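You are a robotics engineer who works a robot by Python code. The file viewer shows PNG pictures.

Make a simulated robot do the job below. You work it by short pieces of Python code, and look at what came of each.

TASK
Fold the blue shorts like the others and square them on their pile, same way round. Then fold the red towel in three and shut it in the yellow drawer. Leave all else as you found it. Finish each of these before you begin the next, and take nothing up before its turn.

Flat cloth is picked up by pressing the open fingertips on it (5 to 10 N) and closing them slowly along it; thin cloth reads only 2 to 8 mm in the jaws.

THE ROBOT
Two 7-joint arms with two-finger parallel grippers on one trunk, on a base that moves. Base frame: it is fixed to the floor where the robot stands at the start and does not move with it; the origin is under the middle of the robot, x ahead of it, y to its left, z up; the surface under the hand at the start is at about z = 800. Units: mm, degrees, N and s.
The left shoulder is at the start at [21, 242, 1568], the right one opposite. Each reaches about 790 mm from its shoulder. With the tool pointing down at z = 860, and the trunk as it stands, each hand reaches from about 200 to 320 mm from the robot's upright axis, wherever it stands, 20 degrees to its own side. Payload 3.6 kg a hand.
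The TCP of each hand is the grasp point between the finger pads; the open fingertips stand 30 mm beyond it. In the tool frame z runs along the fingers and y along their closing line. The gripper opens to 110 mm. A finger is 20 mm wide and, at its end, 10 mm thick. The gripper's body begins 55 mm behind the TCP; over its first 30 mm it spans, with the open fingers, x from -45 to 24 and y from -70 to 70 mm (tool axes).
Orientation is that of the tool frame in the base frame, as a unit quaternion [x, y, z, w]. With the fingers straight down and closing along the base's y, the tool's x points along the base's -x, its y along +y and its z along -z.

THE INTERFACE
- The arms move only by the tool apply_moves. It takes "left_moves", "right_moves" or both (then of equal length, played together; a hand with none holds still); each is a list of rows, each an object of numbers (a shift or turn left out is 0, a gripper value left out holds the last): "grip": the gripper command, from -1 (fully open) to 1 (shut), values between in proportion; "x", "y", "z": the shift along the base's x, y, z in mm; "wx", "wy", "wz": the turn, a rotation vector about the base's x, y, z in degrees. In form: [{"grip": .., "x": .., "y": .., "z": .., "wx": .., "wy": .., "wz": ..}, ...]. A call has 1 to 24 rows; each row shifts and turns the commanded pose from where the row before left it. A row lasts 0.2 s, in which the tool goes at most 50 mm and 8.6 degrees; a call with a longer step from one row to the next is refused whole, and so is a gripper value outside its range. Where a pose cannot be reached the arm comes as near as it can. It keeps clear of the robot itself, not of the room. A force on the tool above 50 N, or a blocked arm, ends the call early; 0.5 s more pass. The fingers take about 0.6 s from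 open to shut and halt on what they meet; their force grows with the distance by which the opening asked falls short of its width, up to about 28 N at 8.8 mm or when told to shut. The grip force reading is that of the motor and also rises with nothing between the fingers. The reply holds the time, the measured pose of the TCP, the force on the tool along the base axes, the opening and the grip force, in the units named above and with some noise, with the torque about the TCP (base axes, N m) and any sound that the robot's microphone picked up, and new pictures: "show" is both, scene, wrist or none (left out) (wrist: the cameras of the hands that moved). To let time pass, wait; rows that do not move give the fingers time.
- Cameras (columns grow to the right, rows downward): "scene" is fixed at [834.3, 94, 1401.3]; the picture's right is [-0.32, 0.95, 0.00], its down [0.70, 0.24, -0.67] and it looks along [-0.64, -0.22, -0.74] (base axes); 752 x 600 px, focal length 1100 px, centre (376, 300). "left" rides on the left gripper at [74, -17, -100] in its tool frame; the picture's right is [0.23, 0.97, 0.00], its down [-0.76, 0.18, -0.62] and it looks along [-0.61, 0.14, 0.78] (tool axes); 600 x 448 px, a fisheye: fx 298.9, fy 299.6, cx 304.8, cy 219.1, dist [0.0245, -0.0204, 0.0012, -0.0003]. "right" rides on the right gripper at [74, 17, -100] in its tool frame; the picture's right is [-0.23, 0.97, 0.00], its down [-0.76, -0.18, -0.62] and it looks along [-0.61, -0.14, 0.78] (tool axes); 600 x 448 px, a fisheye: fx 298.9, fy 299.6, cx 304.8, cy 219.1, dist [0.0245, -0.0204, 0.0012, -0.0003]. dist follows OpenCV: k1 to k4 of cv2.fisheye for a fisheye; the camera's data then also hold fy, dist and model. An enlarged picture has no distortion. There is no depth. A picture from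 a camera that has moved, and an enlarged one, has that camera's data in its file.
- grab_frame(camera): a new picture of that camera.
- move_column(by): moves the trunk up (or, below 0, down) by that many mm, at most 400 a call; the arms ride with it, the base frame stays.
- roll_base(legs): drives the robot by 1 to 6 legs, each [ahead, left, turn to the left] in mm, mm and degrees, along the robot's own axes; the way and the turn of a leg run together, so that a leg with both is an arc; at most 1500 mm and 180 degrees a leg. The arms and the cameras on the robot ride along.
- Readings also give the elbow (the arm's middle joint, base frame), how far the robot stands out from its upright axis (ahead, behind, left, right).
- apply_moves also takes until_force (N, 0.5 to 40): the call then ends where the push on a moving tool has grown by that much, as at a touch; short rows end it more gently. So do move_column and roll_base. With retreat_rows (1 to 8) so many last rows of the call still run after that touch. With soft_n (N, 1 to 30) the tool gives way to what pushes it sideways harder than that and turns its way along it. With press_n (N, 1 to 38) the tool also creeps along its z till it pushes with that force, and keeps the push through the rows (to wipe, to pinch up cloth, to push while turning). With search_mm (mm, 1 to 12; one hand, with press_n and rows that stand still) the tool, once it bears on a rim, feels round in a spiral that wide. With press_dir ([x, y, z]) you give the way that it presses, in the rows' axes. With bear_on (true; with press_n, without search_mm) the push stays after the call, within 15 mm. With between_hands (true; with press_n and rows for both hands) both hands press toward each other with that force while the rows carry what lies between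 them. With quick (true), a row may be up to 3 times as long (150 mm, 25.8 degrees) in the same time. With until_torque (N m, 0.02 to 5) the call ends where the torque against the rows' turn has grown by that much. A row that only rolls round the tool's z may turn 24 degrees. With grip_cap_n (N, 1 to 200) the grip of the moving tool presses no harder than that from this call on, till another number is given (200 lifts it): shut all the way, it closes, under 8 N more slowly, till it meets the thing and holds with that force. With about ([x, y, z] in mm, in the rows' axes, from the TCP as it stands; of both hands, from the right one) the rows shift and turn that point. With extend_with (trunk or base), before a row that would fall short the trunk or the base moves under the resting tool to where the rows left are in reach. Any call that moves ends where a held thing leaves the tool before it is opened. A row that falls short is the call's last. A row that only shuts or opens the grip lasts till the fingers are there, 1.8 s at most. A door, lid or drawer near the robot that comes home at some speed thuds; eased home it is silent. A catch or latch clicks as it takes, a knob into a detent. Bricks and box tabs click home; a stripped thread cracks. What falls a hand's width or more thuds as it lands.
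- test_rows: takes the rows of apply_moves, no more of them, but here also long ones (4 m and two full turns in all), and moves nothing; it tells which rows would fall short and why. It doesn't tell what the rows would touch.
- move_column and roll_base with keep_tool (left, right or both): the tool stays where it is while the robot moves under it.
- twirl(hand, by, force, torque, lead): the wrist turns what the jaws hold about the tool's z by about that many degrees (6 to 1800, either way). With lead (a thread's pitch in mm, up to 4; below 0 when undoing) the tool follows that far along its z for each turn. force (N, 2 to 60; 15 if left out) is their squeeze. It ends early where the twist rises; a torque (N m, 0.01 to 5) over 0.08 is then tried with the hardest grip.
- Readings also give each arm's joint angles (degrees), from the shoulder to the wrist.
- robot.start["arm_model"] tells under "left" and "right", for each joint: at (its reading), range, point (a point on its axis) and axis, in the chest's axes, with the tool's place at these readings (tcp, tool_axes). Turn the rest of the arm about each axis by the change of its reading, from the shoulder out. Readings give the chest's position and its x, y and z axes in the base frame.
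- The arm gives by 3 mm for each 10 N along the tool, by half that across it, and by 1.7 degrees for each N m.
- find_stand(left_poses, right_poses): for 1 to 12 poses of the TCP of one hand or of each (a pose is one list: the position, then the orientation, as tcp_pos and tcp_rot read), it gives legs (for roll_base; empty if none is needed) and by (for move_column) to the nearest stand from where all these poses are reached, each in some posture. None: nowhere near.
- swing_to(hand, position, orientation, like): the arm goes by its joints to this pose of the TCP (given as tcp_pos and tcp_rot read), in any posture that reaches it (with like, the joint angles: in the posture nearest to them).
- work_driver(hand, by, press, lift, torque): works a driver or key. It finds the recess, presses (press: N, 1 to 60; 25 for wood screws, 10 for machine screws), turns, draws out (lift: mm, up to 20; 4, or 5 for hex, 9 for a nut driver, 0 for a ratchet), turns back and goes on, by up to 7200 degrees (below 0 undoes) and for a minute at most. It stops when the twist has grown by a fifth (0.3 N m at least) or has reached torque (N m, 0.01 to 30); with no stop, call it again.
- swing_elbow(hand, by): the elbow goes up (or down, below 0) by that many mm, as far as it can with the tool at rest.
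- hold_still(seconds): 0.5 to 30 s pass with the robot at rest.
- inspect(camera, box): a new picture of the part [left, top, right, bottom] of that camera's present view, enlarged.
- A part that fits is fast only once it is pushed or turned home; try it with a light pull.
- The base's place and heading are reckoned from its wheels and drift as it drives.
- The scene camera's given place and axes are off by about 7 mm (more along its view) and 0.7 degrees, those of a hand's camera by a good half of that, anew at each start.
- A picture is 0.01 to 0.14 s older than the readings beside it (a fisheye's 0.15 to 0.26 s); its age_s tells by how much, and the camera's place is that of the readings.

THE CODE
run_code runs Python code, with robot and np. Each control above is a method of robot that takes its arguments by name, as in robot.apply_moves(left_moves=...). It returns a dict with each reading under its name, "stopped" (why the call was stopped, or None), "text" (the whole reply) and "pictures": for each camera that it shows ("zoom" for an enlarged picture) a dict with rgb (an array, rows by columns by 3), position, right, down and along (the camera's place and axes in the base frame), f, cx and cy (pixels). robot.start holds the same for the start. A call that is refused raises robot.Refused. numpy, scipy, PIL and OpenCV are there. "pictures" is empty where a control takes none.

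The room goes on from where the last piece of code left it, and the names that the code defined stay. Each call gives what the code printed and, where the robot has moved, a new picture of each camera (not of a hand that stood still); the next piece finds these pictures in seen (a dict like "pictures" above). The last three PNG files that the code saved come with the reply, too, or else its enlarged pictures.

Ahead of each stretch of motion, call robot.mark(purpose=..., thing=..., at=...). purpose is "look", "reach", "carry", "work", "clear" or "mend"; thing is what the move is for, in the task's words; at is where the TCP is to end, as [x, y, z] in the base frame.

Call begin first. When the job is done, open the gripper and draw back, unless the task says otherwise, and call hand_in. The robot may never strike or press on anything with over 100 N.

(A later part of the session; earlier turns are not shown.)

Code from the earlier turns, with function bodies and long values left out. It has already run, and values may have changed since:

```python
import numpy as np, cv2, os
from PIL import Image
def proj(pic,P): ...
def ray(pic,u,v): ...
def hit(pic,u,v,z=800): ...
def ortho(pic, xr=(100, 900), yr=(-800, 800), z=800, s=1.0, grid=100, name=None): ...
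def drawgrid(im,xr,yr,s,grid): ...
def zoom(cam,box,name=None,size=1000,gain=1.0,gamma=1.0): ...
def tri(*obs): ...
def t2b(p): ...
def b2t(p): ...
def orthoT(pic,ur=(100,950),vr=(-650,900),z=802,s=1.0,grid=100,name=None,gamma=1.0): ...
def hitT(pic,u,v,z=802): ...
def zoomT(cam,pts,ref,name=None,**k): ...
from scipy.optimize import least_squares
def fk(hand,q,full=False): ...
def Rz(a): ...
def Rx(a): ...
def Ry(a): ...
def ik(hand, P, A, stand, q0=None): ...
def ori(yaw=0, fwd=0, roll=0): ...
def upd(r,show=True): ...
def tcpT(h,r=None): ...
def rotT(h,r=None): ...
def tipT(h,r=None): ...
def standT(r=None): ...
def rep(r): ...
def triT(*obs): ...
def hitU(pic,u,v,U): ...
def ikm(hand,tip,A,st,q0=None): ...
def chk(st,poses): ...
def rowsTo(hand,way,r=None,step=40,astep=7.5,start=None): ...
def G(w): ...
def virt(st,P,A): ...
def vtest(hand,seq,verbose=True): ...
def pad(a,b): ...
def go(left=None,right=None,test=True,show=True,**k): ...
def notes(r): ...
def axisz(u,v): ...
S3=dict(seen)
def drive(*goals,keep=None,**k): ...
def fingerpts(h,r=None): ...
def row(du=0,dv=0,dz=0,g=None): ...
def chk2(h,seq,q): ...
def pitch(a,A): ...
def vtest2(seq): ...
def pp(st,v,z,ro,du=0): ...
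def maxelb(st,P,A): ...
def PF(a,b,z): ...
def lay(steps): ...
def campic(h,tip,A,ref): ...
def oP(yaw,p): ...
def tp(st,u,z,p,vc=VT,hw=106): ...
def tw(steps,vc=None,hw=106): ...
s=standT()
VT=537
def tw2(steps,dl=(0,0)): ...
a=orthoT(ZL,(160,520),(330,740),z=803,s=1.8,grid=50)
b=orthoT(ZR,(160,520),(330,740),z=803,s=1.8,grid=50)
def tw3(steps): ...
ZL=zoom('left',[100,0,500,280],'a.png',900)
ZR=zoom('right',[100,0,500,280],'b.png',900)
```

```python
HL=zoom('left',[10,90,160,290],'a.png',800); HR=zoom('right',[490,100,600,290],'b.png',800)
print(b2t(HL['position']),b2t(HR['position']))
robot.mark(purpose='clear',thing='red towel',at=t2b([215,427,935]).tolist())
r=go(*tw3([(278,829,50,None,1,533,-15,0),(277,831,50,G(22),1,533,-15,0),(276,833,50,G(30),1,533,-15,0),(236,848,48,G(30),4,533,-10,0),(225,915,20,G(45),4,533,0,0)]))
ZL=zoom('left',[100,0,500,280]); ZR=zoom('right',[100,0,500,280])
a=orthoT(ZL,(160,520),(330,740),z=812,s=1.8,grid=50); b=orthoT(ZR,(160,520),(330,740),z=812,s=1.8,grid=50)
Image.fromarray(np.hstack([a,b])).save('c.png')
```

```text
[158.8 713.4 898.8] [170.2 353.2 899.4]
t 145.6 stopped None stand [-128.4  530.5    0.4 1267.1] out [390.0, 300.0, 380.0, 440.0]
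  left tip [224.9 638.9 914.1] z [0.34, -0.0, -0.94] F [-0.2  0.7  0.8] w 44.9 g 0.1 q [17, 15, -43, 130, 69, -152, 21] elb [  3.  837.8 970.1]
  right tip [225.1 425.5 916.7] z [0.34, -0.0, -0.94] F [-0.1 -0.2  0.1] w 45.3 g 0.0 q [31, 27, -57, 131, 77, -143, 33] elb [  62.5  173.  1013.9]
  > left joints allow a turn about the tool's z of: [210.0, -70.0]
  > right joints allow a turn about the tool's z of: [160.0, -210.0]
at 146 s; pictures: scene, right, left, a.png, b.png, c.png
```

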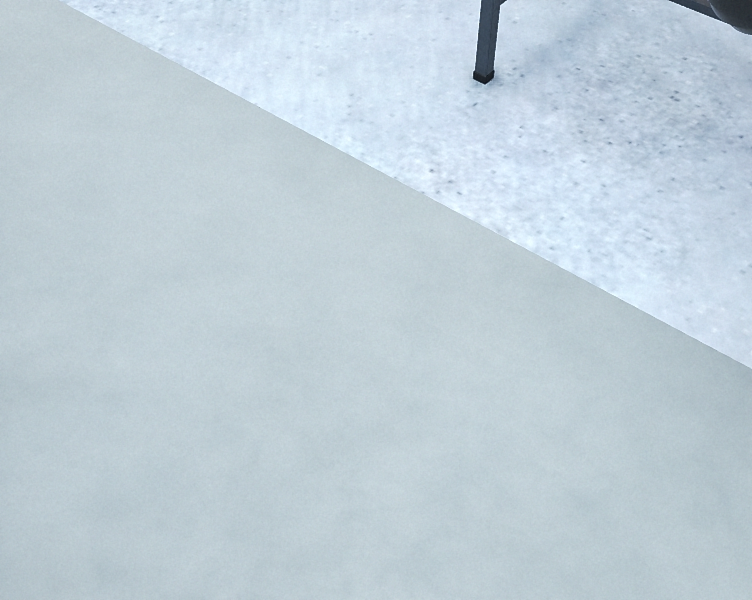

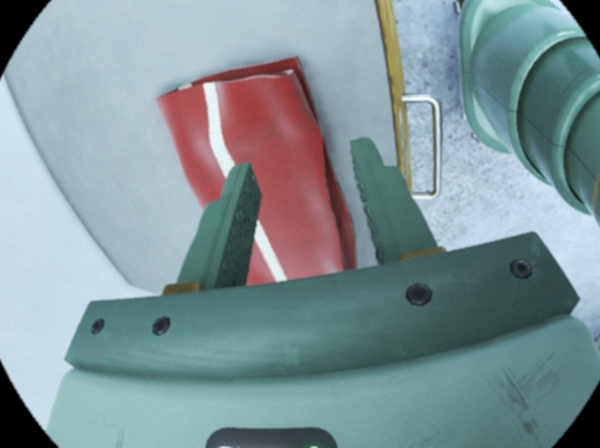

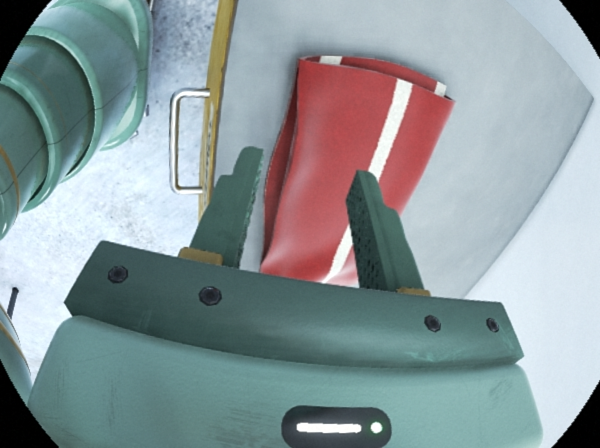

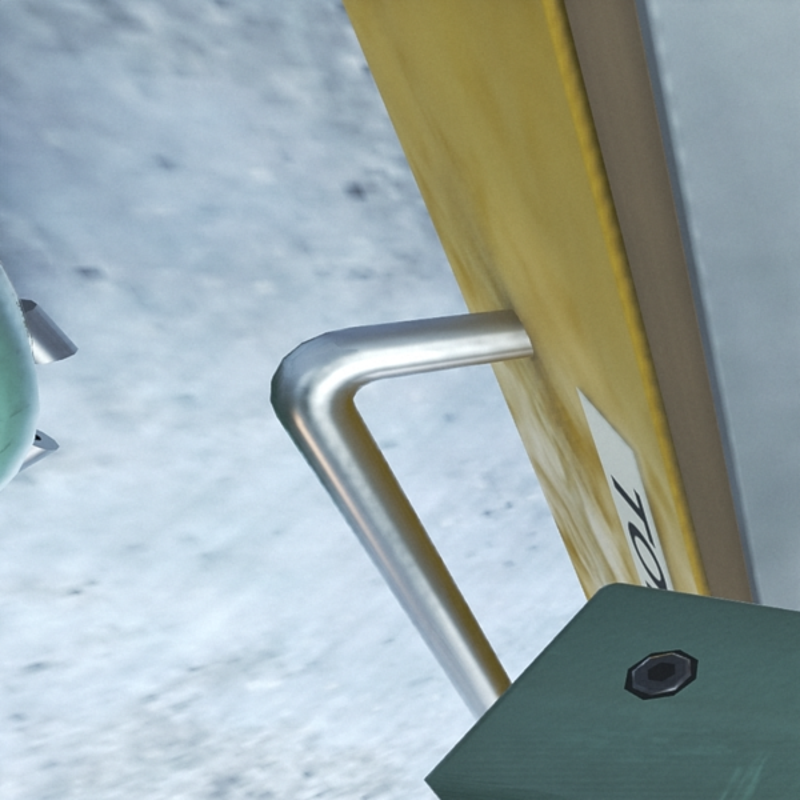

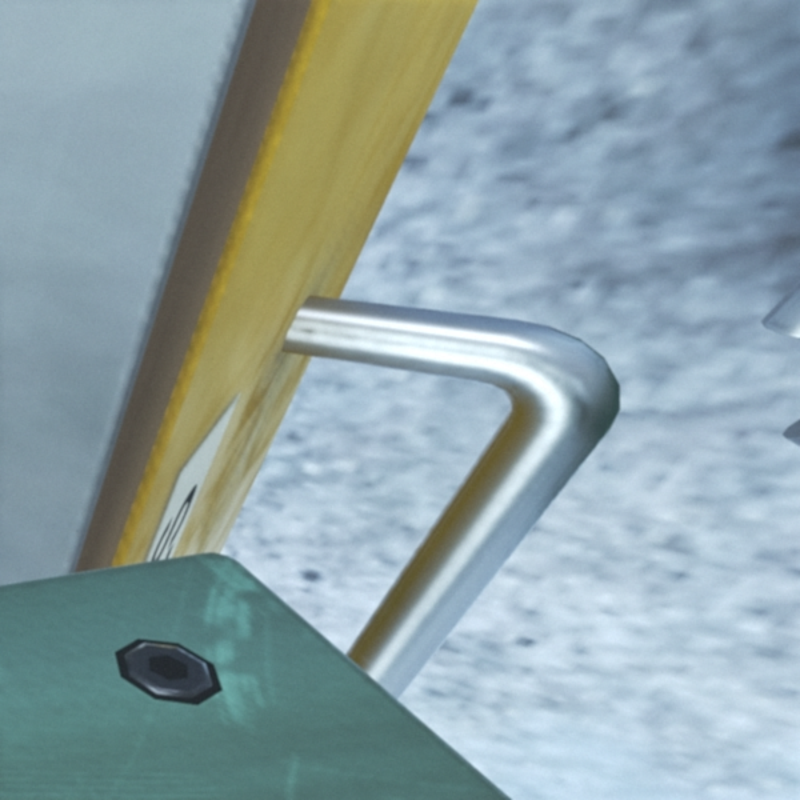

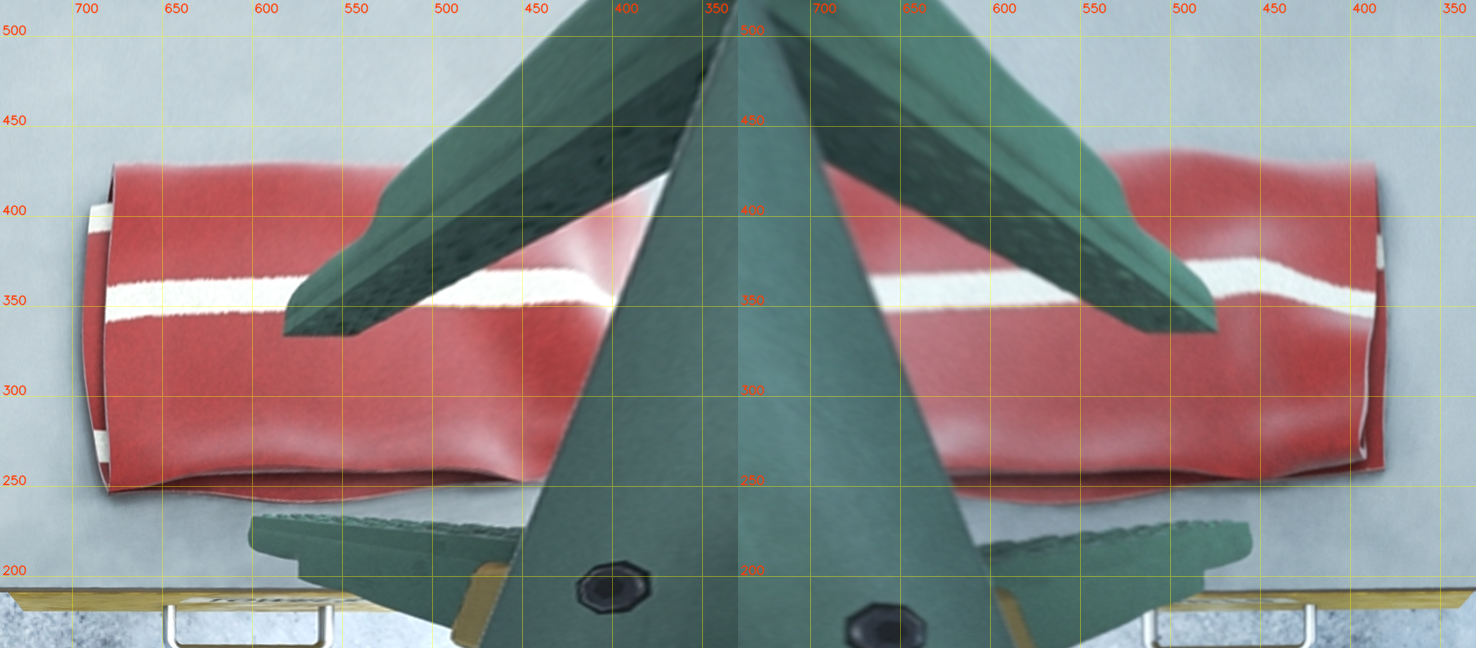

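```python
S16=dict(seen)
HL2=zoom('left',[150,70,240,220],'a.png',600); HR2=zoom('right',[380,70,470,220],'b.png',600)
print(HL2['rgb'].shape,HR2['rgb'].shape)
L,R=S16['left'],S16['right']
print('L end',triT((L,178,95),(R,435,193),(HL,312*.75,385*.75)),'R end',triT((L,177,189),(R,435,100),(HR,568*.75,395*.75)))
FL=zoom('left',[150,0,300,5]); FR=zoom('right',[300,0,450,5])
Image.fromarray(np.hstack([FL['rgb'],FR['rgb']])).save('c.png')
```

```text
(600, 600, 3) (600, 600, 3)
L end (array([157.2, 601.2, 679.7]), [2.1, 1.2, 1.1]) R end (array([155.8, 468.8, 680.8]), [4.4, 1.8, 4.7])
at 146 s; pictures: a.png, b.png, c.png
```

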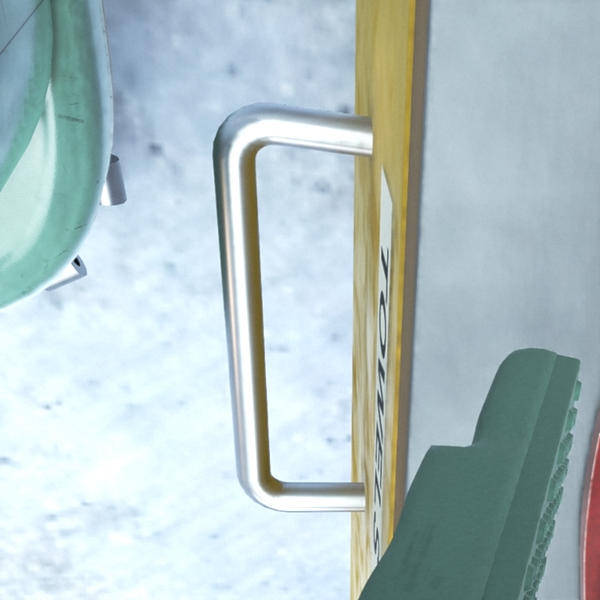

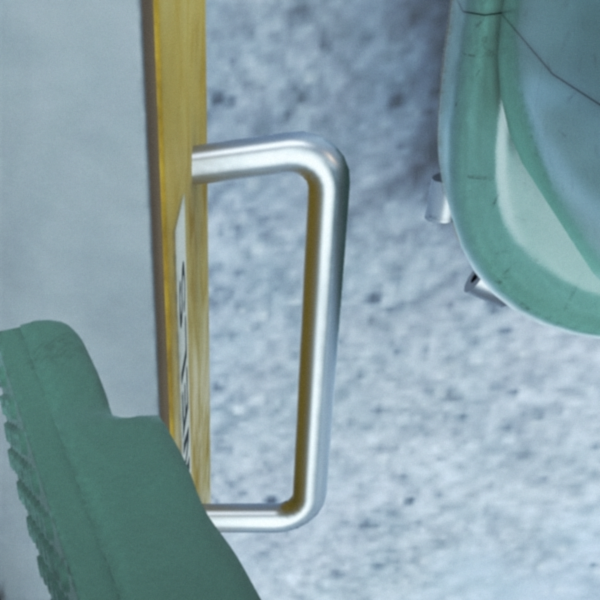

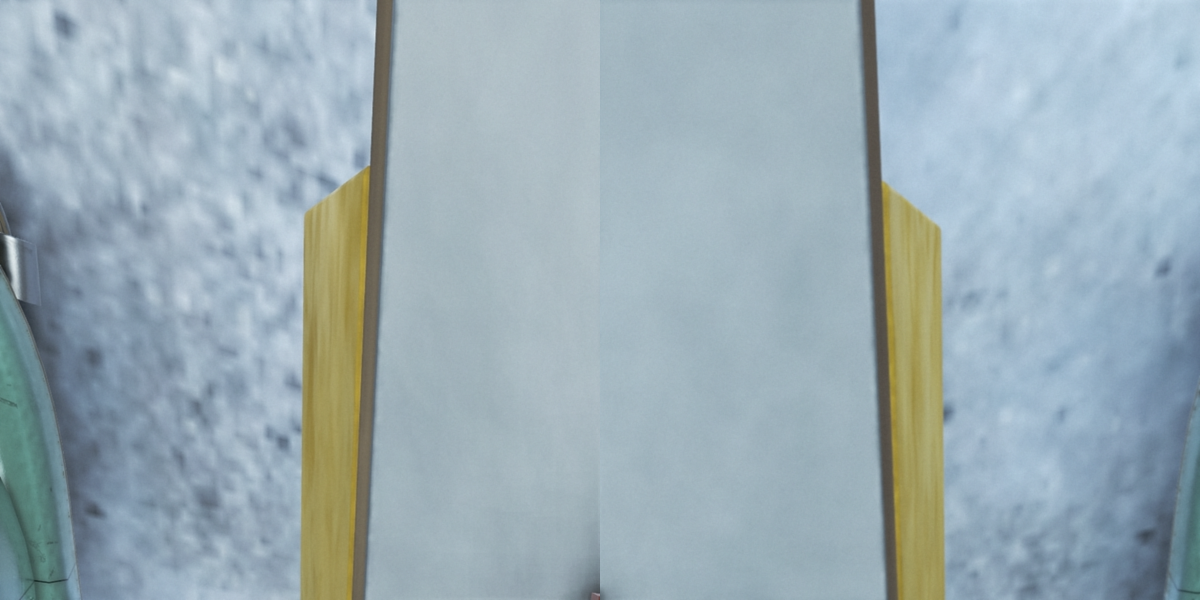

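```python
print('front L',hitU(FL,305,213,195),hitU(FL,369,166,195),'front R',hitU(FR,341,230,195),hitU(FR,283,181,195))
stD=(-210,735,0,1212); AH=oP(90,62)
def tipOfTCP(P,A): return np.array(P,float)+30*A[:,2]
bar=np.array([156,500,680.]); g=bar-9*AH[:,2]
seq=[(stD,(130,470,870),oP(90,30)),(stD,tipOfTCP(g-50*AH[:,2],AH),AH),(stD,tipOfTCP(g,AH),AH),(stD,tipOfTCP(g-[120,0,0],AH),AH),(stD,tipOfTCP(g-[235,0,0],AH),AH),(stD,tipOfTCP(g-[235,0,0]-40*AH[:,2],AH),AH),(stD,(-40,470,860),oP(90,40)),(stD,(150,600,880),oP(90,10))]
print(vtest('right',seq))
for u0,zs_ in ((-205,1212),(-200,1212),(-200,1190)):
    st=(u0,535,0,zs_)
    print(st,vtest2([tp(st,330,870,0,535,82),tp(st,334,808,0,535,82),tp(st,330,880,0,535,82),tp(st,90,880,0,535,82),tp(st,90,645,0,535,82)]))
```

```text
front L [195.  738.4 637.6] [195.  738.7 781.7] front R [195.  330.4 641.2] [195.  328.7 780.6]
right hand would fall short: row 1, 7, 8 (row 1: joint 4 at its end (1 is at the shoulder); short by 26.0 mm and 2.0 degrees; another posture of the arm reaches the last pose)
(-205, 535, 0, 1212) every row is in reach
(-200, 535, 0, 1212) every row is in reach
(-200, 535, 0, 1190) every row is in reach
at 146 s; pictures: scene
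```

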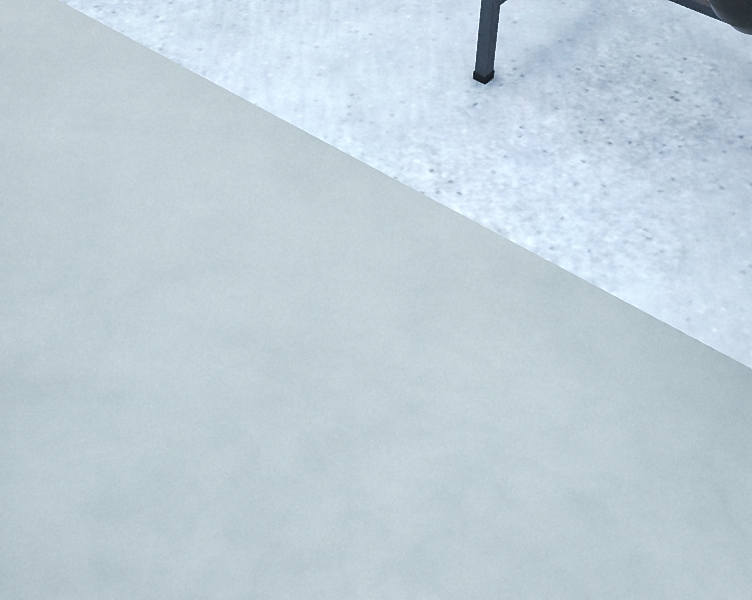

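```python
stD=(-208,735,0,standT()[3])
seq=[(stD,(110,560,850),oP(90,35)),(stD,tipOfTCP(g-55*AH[:,2],AH),AH),(stD,tipOfTCP(g,AH),AH),(stD,tipOfTCP(g-[120,0,0],AH),AH),(stD,tipOfTCP(g-[232,0,0],AH),AH),(stD,tipOfTCP(g-[232,0,0]-40*AH[:,2],AH),AH),(stD,(-85,490,835),AH),(stD,(120,540,860),oP(90,45)),(stD,(300,650,915),oP(90,5))]
t=vtest('right',seq); print(t)
if 'every' in t:
    robot.mark(purpose='reach',thing='yellow drawer',at=t2b(g).tolist())
    r=drive(stD[:3])
    r=go(None,rowsTo('right',[((115,570,840),oP(90,36),G(42),3),(tipOfTCP(g-55*AH[:,2],AH),AH,G(42),5)]))
    HR3=zoom('right',[150,0,520,280],'a.png',900)
```

```text
every row is in reach
t 147.7 stopped None stand [-207.5  744.2   -0.8 1267. ] out [390.0, 330.0, 380.0, 440.0]
  left tip [151.5 836.2 914.1] z [0.34, -0.0, -0.94] F [0.  0.6 1.3] w 44.9 g 0.0 q [17, 14, -43, 130, 69, -152, 21] elb [ -67.2 1038.9  970.2]
  right tip [148.6 623.6 916.5] z [0.34, -0.01, -0.94] F [-0.2 -0.1  0. ] w 45.3 g 0.1 q [31, 27, -57, 131, 77, -143, 33] elb [ -18.7  375.3 1014.1]
t 149.8 stopped None stand [-207.4  743.9   -0.8 1266.8] out [390.0, 330.0, 380.0, 500.0]
  left tip [151.3 836.9 914. ] z [0.34, -0.0, -0.94] F [-0.1  0.5  0.9] w 44.9 g 0.2 q [17, 14, -43, 130, 70, -153, 21] elb [ -67.1 1037.9  969. ]
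  right tip [125.9 500.9 696.5] z [0.88, 0.01, -0.47] F [-0.4  0.1  0.2] w 42.1 g 0.0 q [12, 41, -83, 88, -43, -71, 54] elb [-129.4  313.7 1012.9]
  > right joints allow a turn about the tool's z of: [130.0, -260.0]
at 150 s; pictures: scene, right, left, a.png
```

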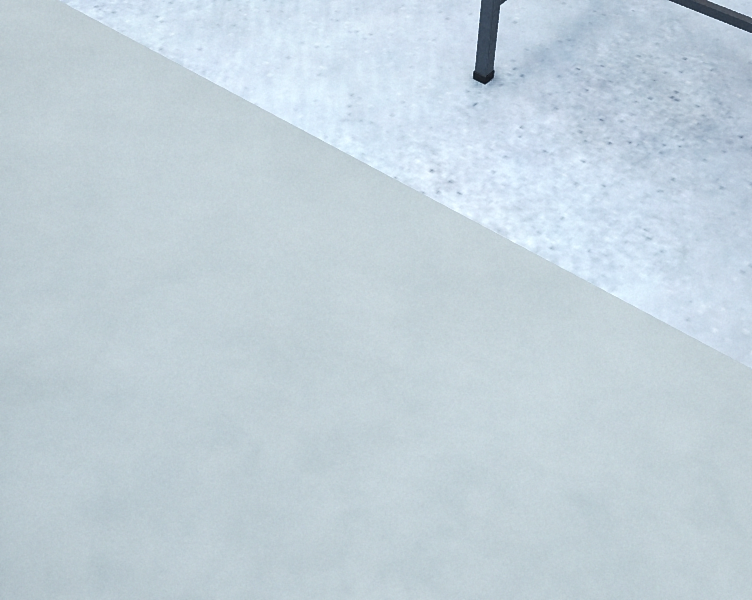

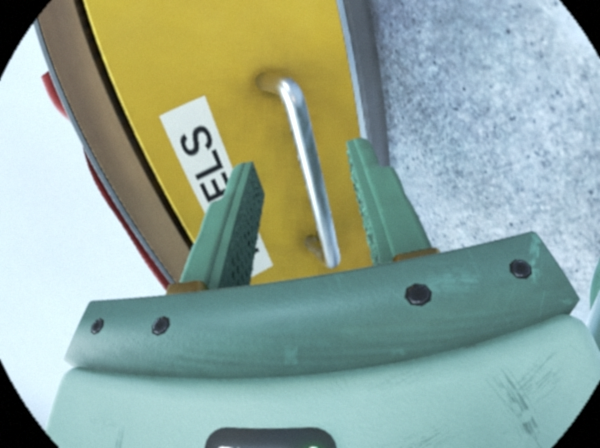

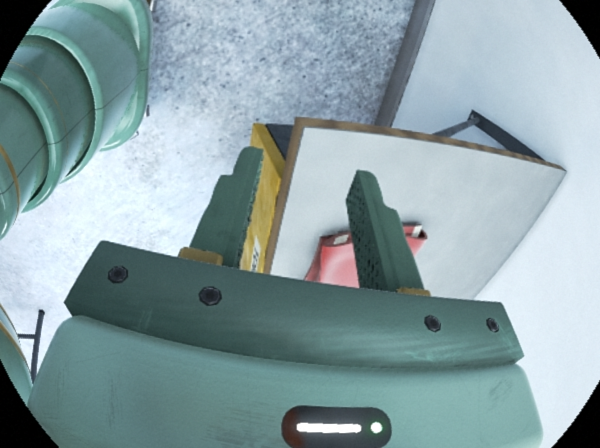

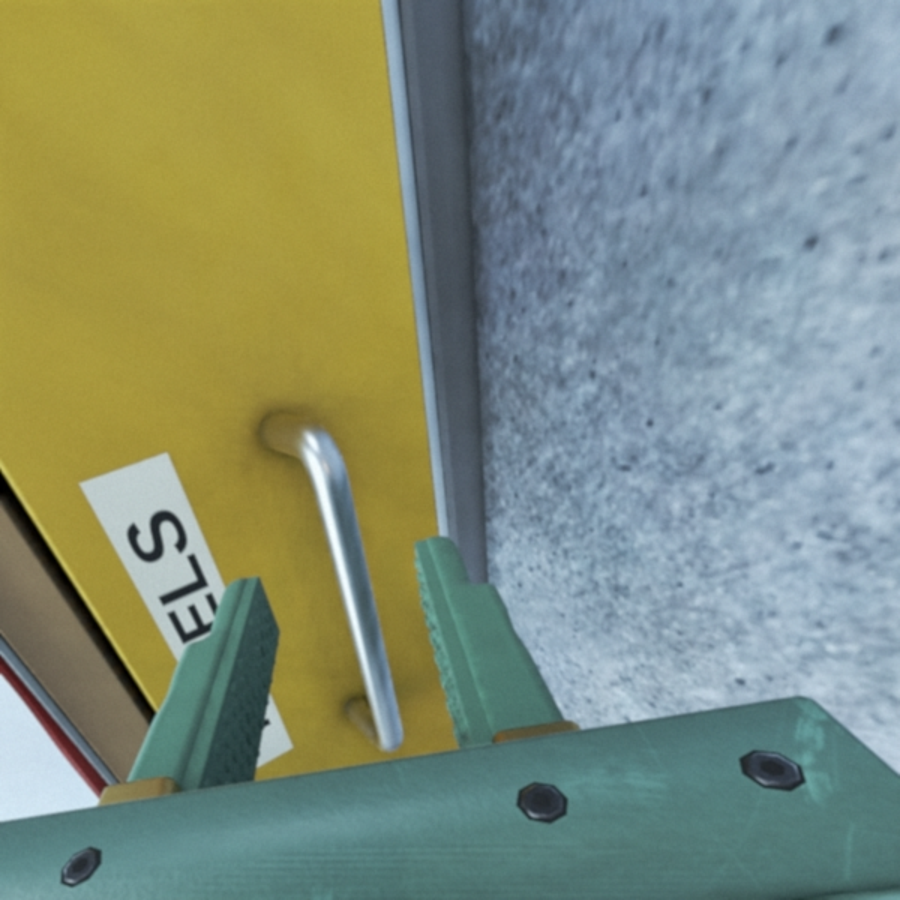

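```python
k=1/1.5
for U in (150,156,162): print(U,hitU(HR3,318*k,440*k,U),hitU(HR3,390*k,738*k,U),'post',hitU(HR3,278*k,430*k,U+39),hitU(HR3,358*k,712*k,U+39))
p1=hitU(HR3,318*k,440*k,156); p2=hitU(HR3,390*k,738*k,156)
bar=np.array([156,max(500,p1[1]+30),(p1[2]+p2[2])/2]); g=bar-10*AH[:,2]; print(bar,g)
if abs(bar[2]-680)<10:
    rr=rowsTo('right',[(tipOfTCP(g-10*AH[:,2],AH),AH,G(36),3),(tipOfTCP(g,AH),AH,G(30),1)])+[row(g=G(12)),row(g=1),row(g=1)]
    r=go(None,rr)
```

```text
150 [150.  461.1 681.7] [150.  593.8 682.8] post [189.  462.2 680.2] [189.  606.7 681.7]
156 [156.  462.5 679.3] [156.  600.7 680.4] post [195.  463.4 678.2] [195.  612.5 679.8]
162 [162.  463.9 676.9] [162.  607.5 678. ] post [201.  464.5 676.2] [201.  618.4 677.8]
[156.  500.  679.9] [147.2 500.  684.5]
t 151.8 stopped None stand [-207.3  743.9   -0.8 1267.6] out [390.0, 330.0, 380.0, 470.0]
  left tip [151.2 837.3 913.9] z [0.34, -0.0, -0.94] F [0.  0.4 0.9] w 44.9 g 0.2 q [17, 15, -43, 130, 69, -152, 21] elb [ -67.3 1038.7  970.1]
  right tip [175.7 500.  673. ] z [0.89, -0.0, -0.46] F [ 2.5 -0.6  6.9] w 11.7 g 27.3 q [18, 35, -84, 76, -44, -65, 56] elb [ -99.4  339.3 1002. ]
  > right joints allow a turn about the tool's z of: [130.0, -260.0]
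at 152 s; pictures: scene, right
```

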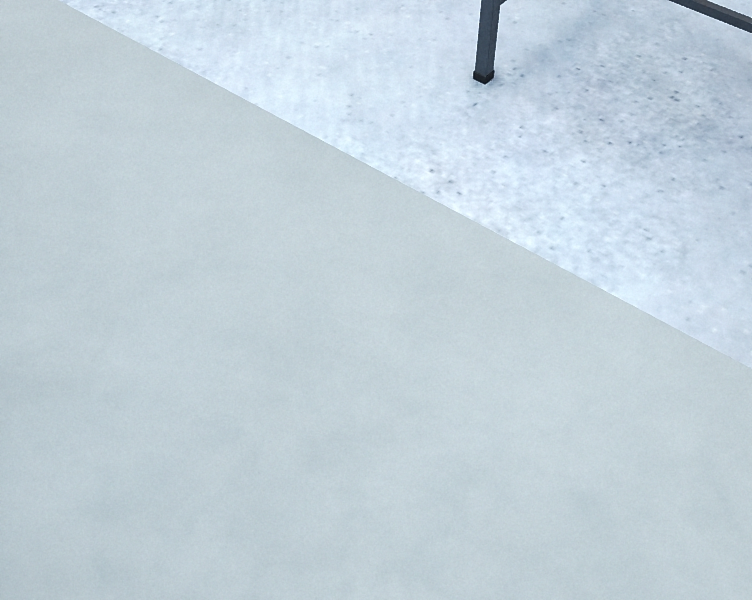

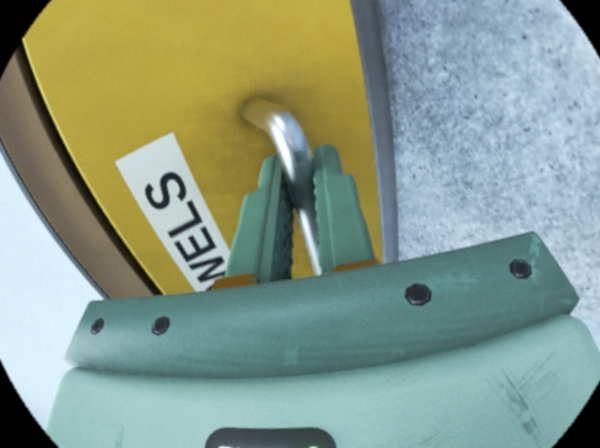

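```python
robot.mark(purpose='work',thing='yellow drawer',at=t2b(g-[228,0,0]).tolist())
u_start=tcpT('right')[0]
r=go(None,[row(-4,0,1.5),row(-8),row(-14)]+[row(-20)]*6+[row(-14)],soft_n=6)
if r['stopped'] is None:
    rest=228-(u_start-tcpT('right')[0])
    r=go(None,[row(-rest/7)]*7,soft_n=6,until_force=15)
print('travel',u_start-tcpT('right')[0])
```

```text
t 154.3 stopped None stand [-207.4  743.9   -0.8 1267.6] out [390.0, 330.0, 380.0, 480.0]
  left tip [151.2 836.8 914. ] z [0.34, -0.0, -0.94] F [-0.1  0.7  1.1] w 44.9 g 0.1 q [17, 15, -43, 130, 69, -152, 21] elb [ -67.3 1038.7  970.1]
  right tip [ 13.4 499.8 672.3] z [0.88, -0.01, -0.47] F [ 1.1 -1.   1.4] w 11.7 g 27.8 q [-2, 39, -83, 82, -53, -80, 65] elb [-189.9  325.6 1006.1]
  > right joints allow a turn about the tool's z of: [110.0, -270.0]
t 157.2 stopped None stand [-207.4  743.9   -0.8 1267.6] out [390.0, 330.0, 380.0, 480.0]
  left tip [151.4 837.  913.9] z [0.34, -0.0, -0.94] F [-0.2  0.6  0.8] w 44.9 g 0.1 q [17, 15, -43, 130, 69, -152, 21] elb [ -67.3 1038.7  970.1]
  right tip [-50.9 499.7 672.4] z [0.88, -0.01, -0.47] F [ 2.5 -1.2  1.5] w 11.7 g 27.8 q [-10, 38, -83, 80, -57, -86, 71] elb [-225.1  331.  1009.1]
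  > right joints allow a turn about the tool's z of: [100.0, -280.0]
travel 226.53275860258356
at 157 s; pictures: scene, right
```

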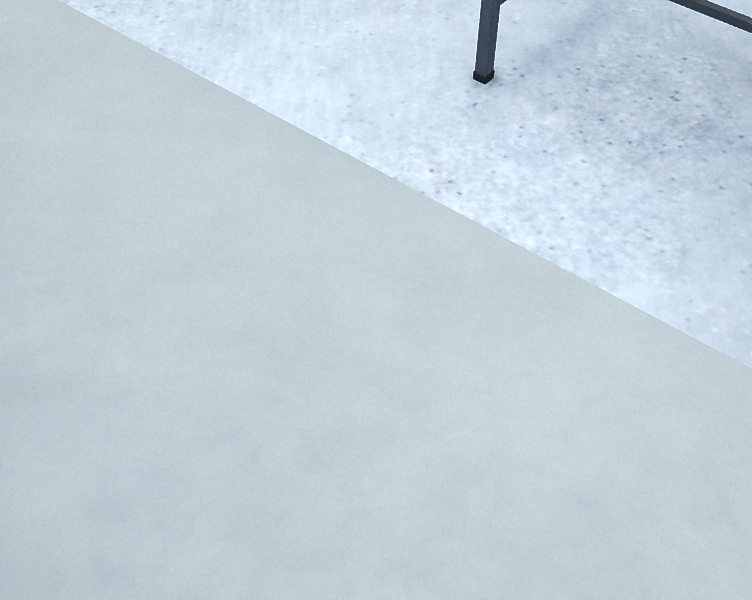

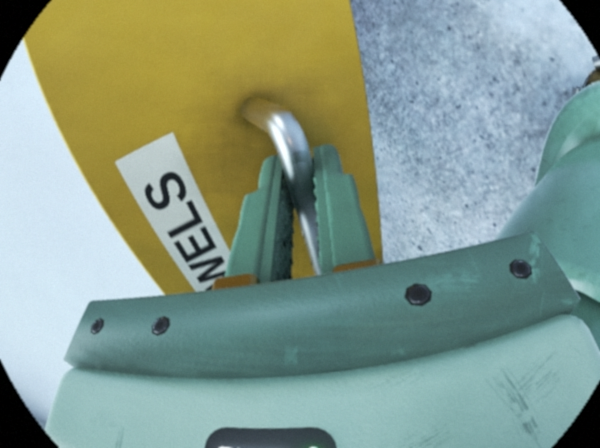

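```python
robot.mark(purpose='clear',thing='yellow drawer',at=t2b([-115,500,706]).tolist())
P=tipT('right'); A=rotT('right')
r=go(None,[row(g=G(36))]*2+rowsTo('right',[(P-42*A[:,2],A,None,2)]))
ZC1=zoom('right',[450,60,600,330],'a.png',1000)
sc3=S3['scene']; Image.fromarray(sc3['rgb'][0:330,400:720]).resize((960,990),Image.BICUBIC).save('b.png')
```

```text
t 158.7 stopped None stand [-207.4  743.9   -0.8 1267.6] out [390.0, 330.0, 380.0, 490.0]
  left tip [151.3 837.  914. ] z [0.34, -0.0, -0.94] F [0.  0.6 1. ] w 44.9 g 0.1 q [17, 15, -43, 130, 69, -152, 21] elb [ -67.3 1038.7  970.1]
  right tip [-89.3 500.6 692.5] z [0.88, -0.01, -0.47] F [-0.6  0.   0.1] w 35.9 g 0.1 q [-15, 39, -82, 84, -58, -91, 71] elb [-246.8  323.  1020.1]
  > right joints allow a turn about the tool's z of: [100.0, -290.0]
at 159 s; pictures: scene, right, a.png, b.png
```

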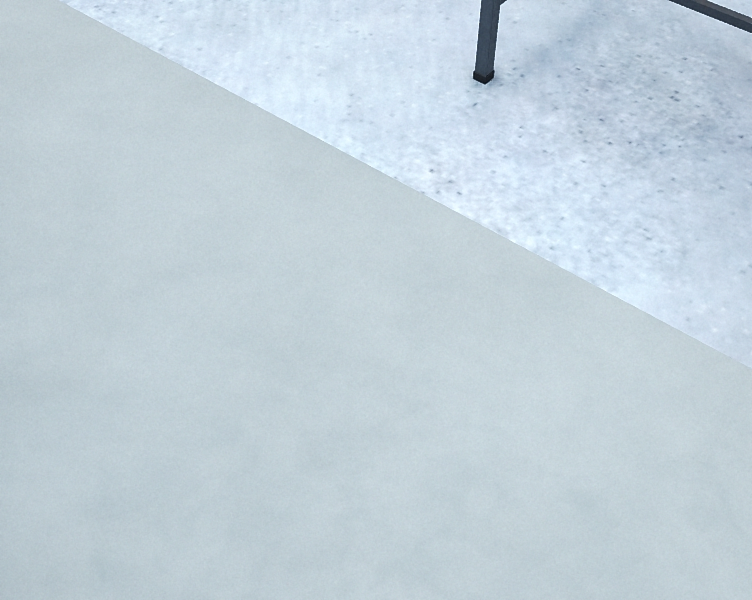

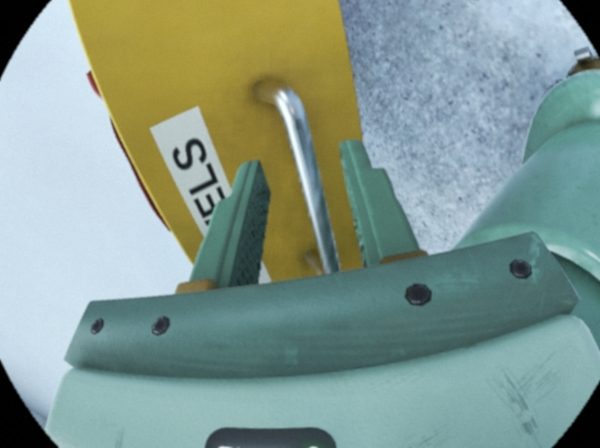

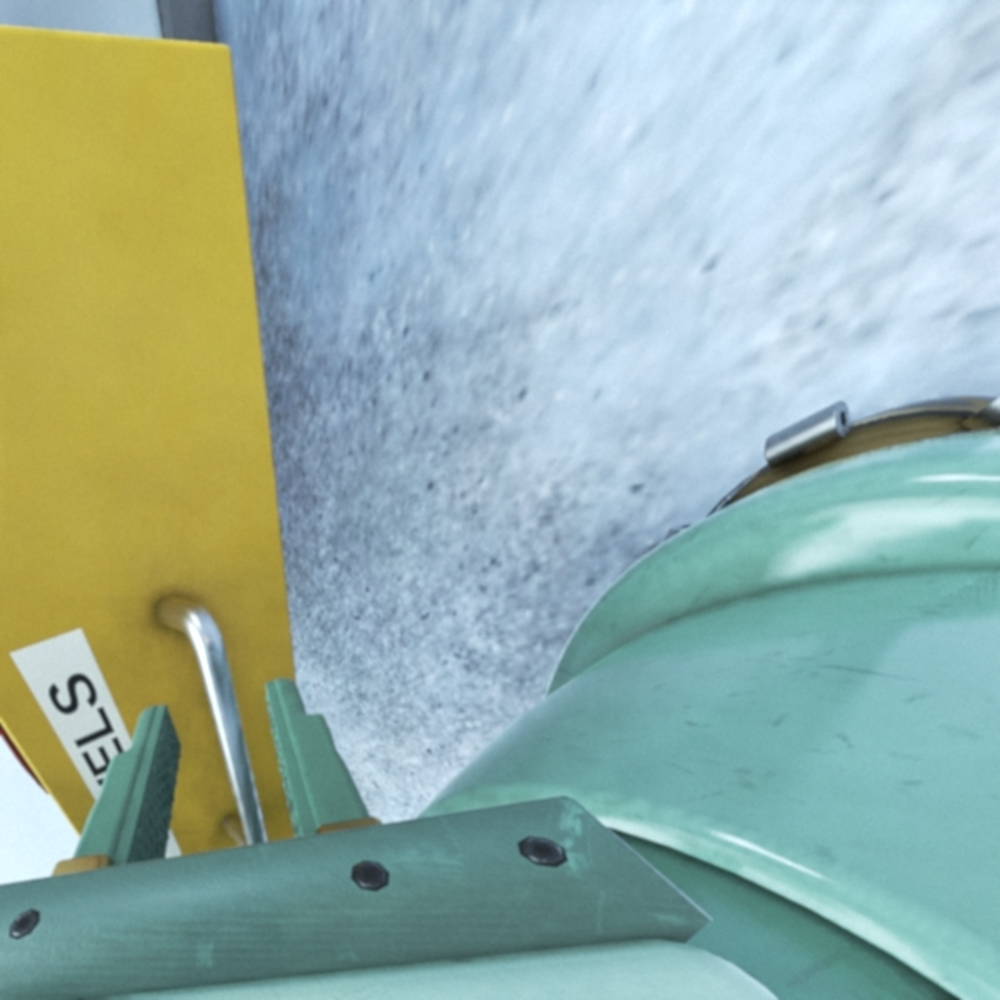

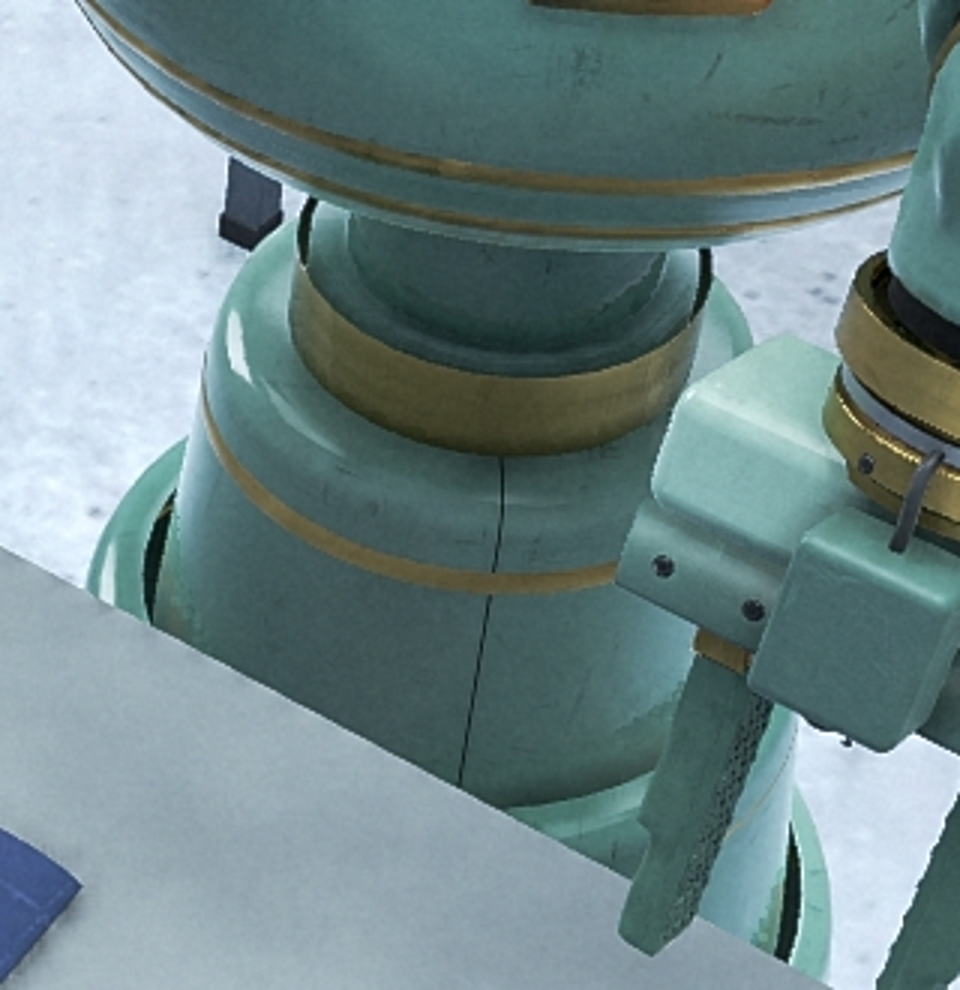

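```python
def px(p): return (400+p[0]/3,p[1]/3)
def fit(pts,c=None):
    def f(x):
        cc=x[2:] if c is None else c
        return [np.hypot(*(hit(sc3,*px(p),x[0])[:2]-cc))-x[1] for p in pts]+([0.05*(x[2]-8)] if c is None else [])
    s=least_squares(f,[720,90,8,-10] if c is None else [650,110]); return s.x,np.abs(s.fun).max()
x,e=fit([(298,240),(310,285),(360,335),(430,367),(505,378),(600,367),(670,337),(705,295),(712,262)]); print('gold ring top',x,e); c=x[2:]
for cx in (c,np.array([3.,c[1]-2]),np.array([13.,c[1]+2])):
    print(cx,'gold line',fit([(205,390),(240,470),(320,535),(400,568),(495,582),(600,575)],cx),'collar inner',fit([(147,590),(158,525),(152,622),(520,808),(590,797),(650,775)],cx))
```

```text
gold ring top [798.5  61.8   9.9  -5.3] 1.2197697047411609
[ 9.9 -5.3] gold line (array([740.9,  85.1]), np.float64(1.2259399823194315)) collar inner (array([658.7, 100.2]), np.float64(0.6370999257020458))
[ 3.  -7.3] gold line (array([734. ,  84.6]), np.float64(1.9965913525682737)) collar inner (array([650.5, 100.1]), np.float64(1.2810070341516706))
[13.  -3.3] gold line (array([745.2,  86.7]), np.float64(0.5054008466223365)) collar inner (array([664.2, 101.2]), np.float64(0.3908547562890732))
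at 159 s; pictures: none, as the robot has not moved
```

```python
robot.mark(purpose='reach',thing='red towel',at=t2b([333,453,840]).tolist())
stP=(-208,535,0,standT()[3]); s=tp(stP,300,915,4,535,84)
Pl,Al=virt(stP,s[1],s[2]); Pr,Ar=virt(stP,s[3],s[4])
rr=rowsTo('right',[((-92,495,780),AH,None,3),((-60,495,845),AH,None,2),((120,560,870),oP(90,42),G(60),6),(Pr,Ar,G(84),7)])
l=[{}]*9+rowsTo('left',[(Pl,Al,G(84),9)])
r=go(l,rr)
if r: r=drive(stP[:3])
```

```text
t 163.5 stopped None stand [-207.4  743.9   -0.8 1266.9] out [560.0, 330.0, 350.0, 340.0]
  left tip [301.4 821.9 915.3] z [0.07, -0.0, -1.0] F [0.  0.4 0.7] w 84.0 g 0.0 q [49, 10, -43, 85, 86, -138, 6] elb [  78.9 1009.2 1055.2]
  right tip [299.8 652.9 914.4] z [0.07, 0.0, -1.0] F [-0.2  0.2  0.2] w 83.7 g 0.1 q [49, 8, -44, 83, 85, -137, 6] elb [  73.2  470.6 1057.2]
  > left joints allow a turn about the tool's z of: [170.0, -180.0]
  > right joints allow a turn about the tool's z of: [180.0, -170.0]
t 165.6 stopped None stand [-208.   529.1   -0.2 1267.1] out [560.0, 330.0, 350.0, 340.0]
  left tip [299.3 614.5 915.5] z [0.07, -0.0, -1.0] F [-0.1  0.4  0.7] w 84.0 g 0.0 q [49, 10, -43, 85, 86, -138, 6] elb [  75.2  800.3 1054.8]
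  right tip [299.  445.6 914.5] z [0.07, 0.0, -1.0] F [ 0.1 -0.5  0.3] w 83.7 g 0.0 q [49, 8, -44, 83, 85, -137, 6] elb [  73.5  262.  1056.9]
at 166 s; pictures: scene, right, left
```

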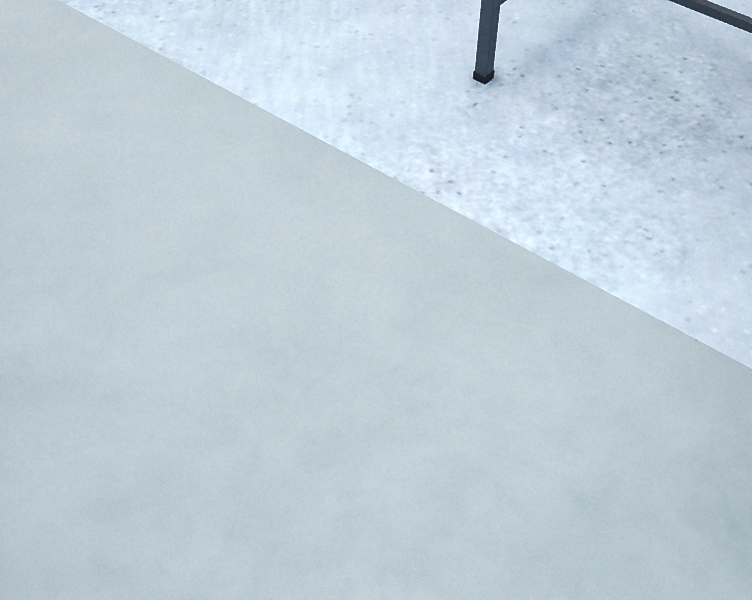

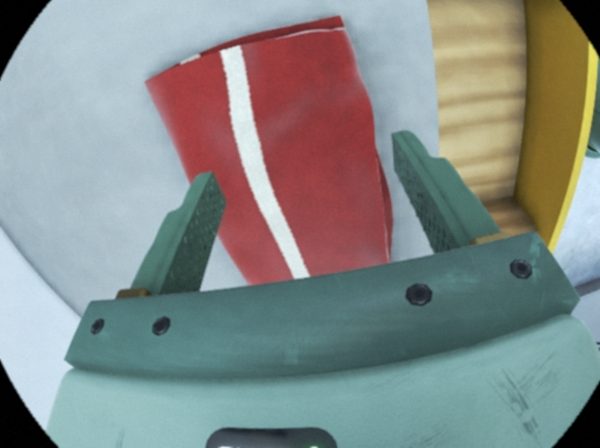

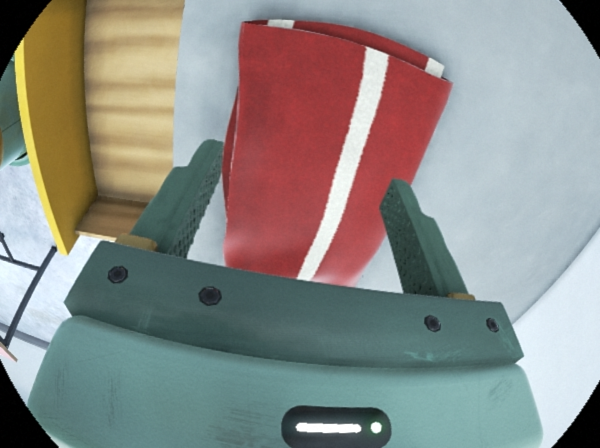

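```python
print(standT(), tipT('left'), tipT('right'))
from PIL import Image
pl=robot.grab_frame(camera='left')['pictures']['left']; pr=robot.grab_frame(camera='right')['pictures']['right']
Image.fromarray(pl['rgb']).resize((1200,896)).save('l.png'); Image.fromarray(pr['rgb']).resize((1200,896)).save('r.png')
```

```text
(np.float64(-207.9875132484254), np.float64(529.0577325138873), np.float64(-0.25), 1267.1) [299.3 614.5 915.5] [299.  445.6 914.5]
at 166 s; pictures: l.png, r.png
```

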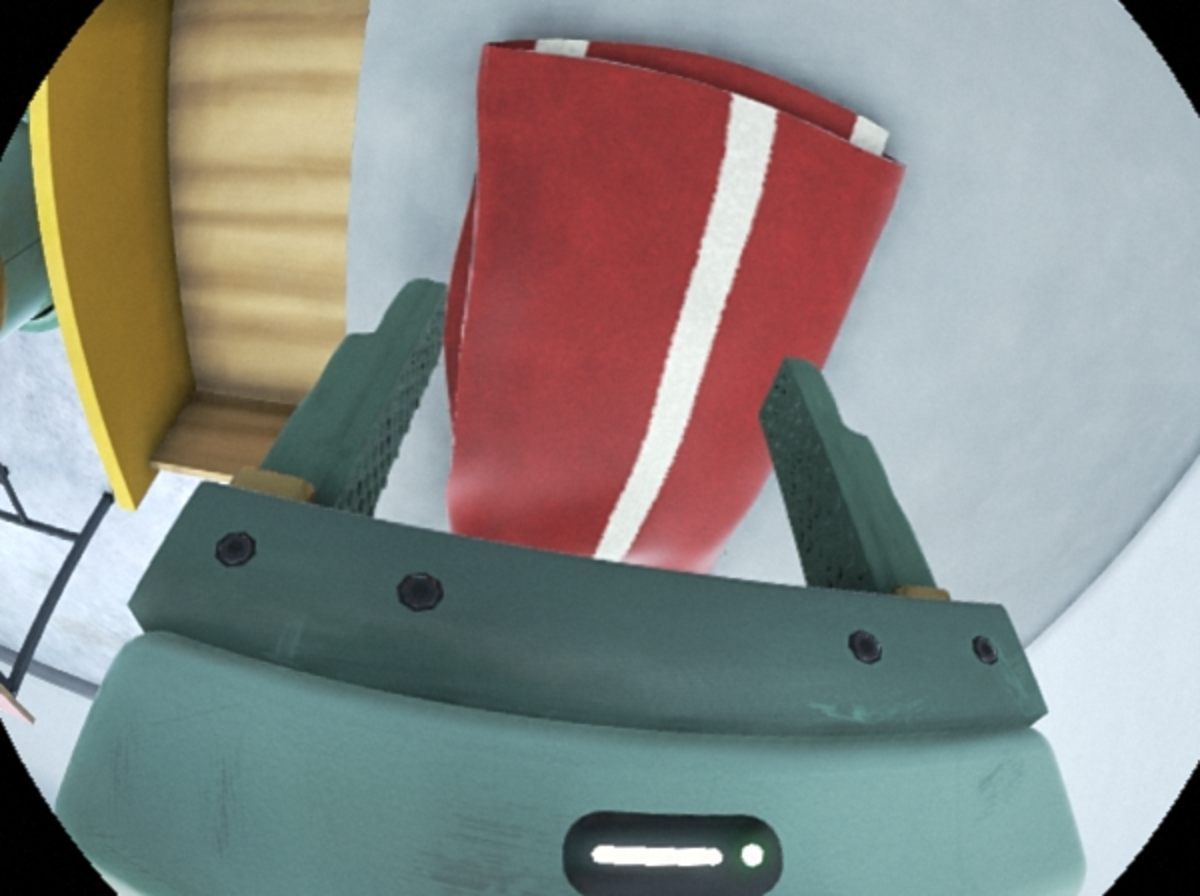

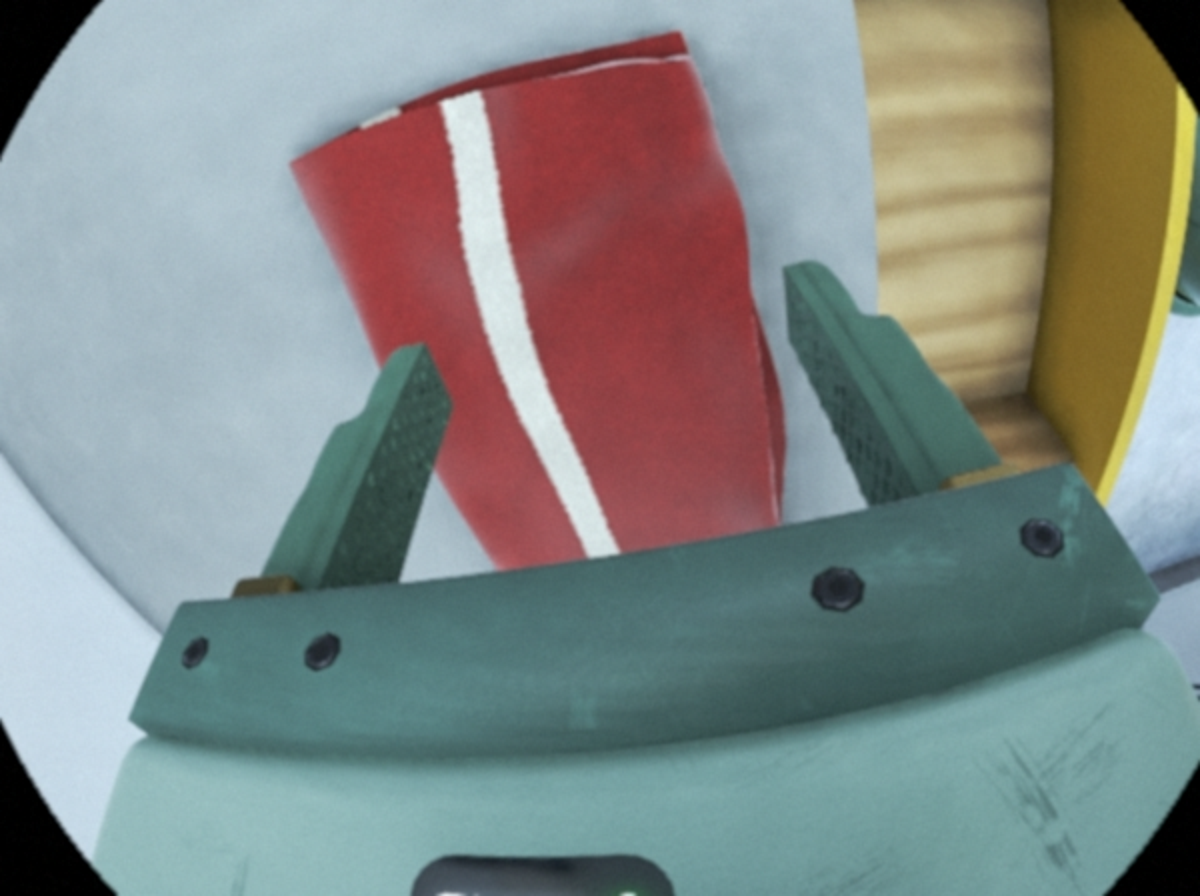

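```python
for U in (-13,-10):
    print(U,'left floor corner',hitU(pl,195/2,392/2,U),'wall top',hitU(pl,155/2,463/2,U),'front top corner',hitU(pl,133/2,509/2,U))
    print(U,'right floor corner',hitU(pr,1028/2,395/2,U),'floor mid', hitU(pr,1052/2,100/2,U), hitU(pl,170/2,100/2,U))
ims=[]
for z in (650,):
    a=orthoT(pl,(-60,260),(300,780),z,2.0,50,'ol.png'); b=orthoT(pr,(-60,260),(300,780),z,2.0,50,'or.png')
print(b2t(pl['position']),b2t(pr['position']))
```

```text
-13 left floor corner [-13.  355.4 635.8] wall top [-13.  345.5 722.9] front top corner [-13.  338.6 769.8]
-13 right floor corner [-13.  709.6 639.7] floor mid [-13.  446.2 629.8] [-13.  617.1 626.8]
-10 left floor corner [-10.  358.9 640.1] wall top [-10.  349.1 726.2] front top corner [-10.  342.3 772.7]
-10 right floor corner [-10.  706.1 643.9] floor mid [-10.  445.5 634.2] [-10.  617.9 631.2]
[ 272.4  688.6 1043.8] [ 272.9  371.7 1042. ]
at 166 s; pictures: ol.png, or.png
```

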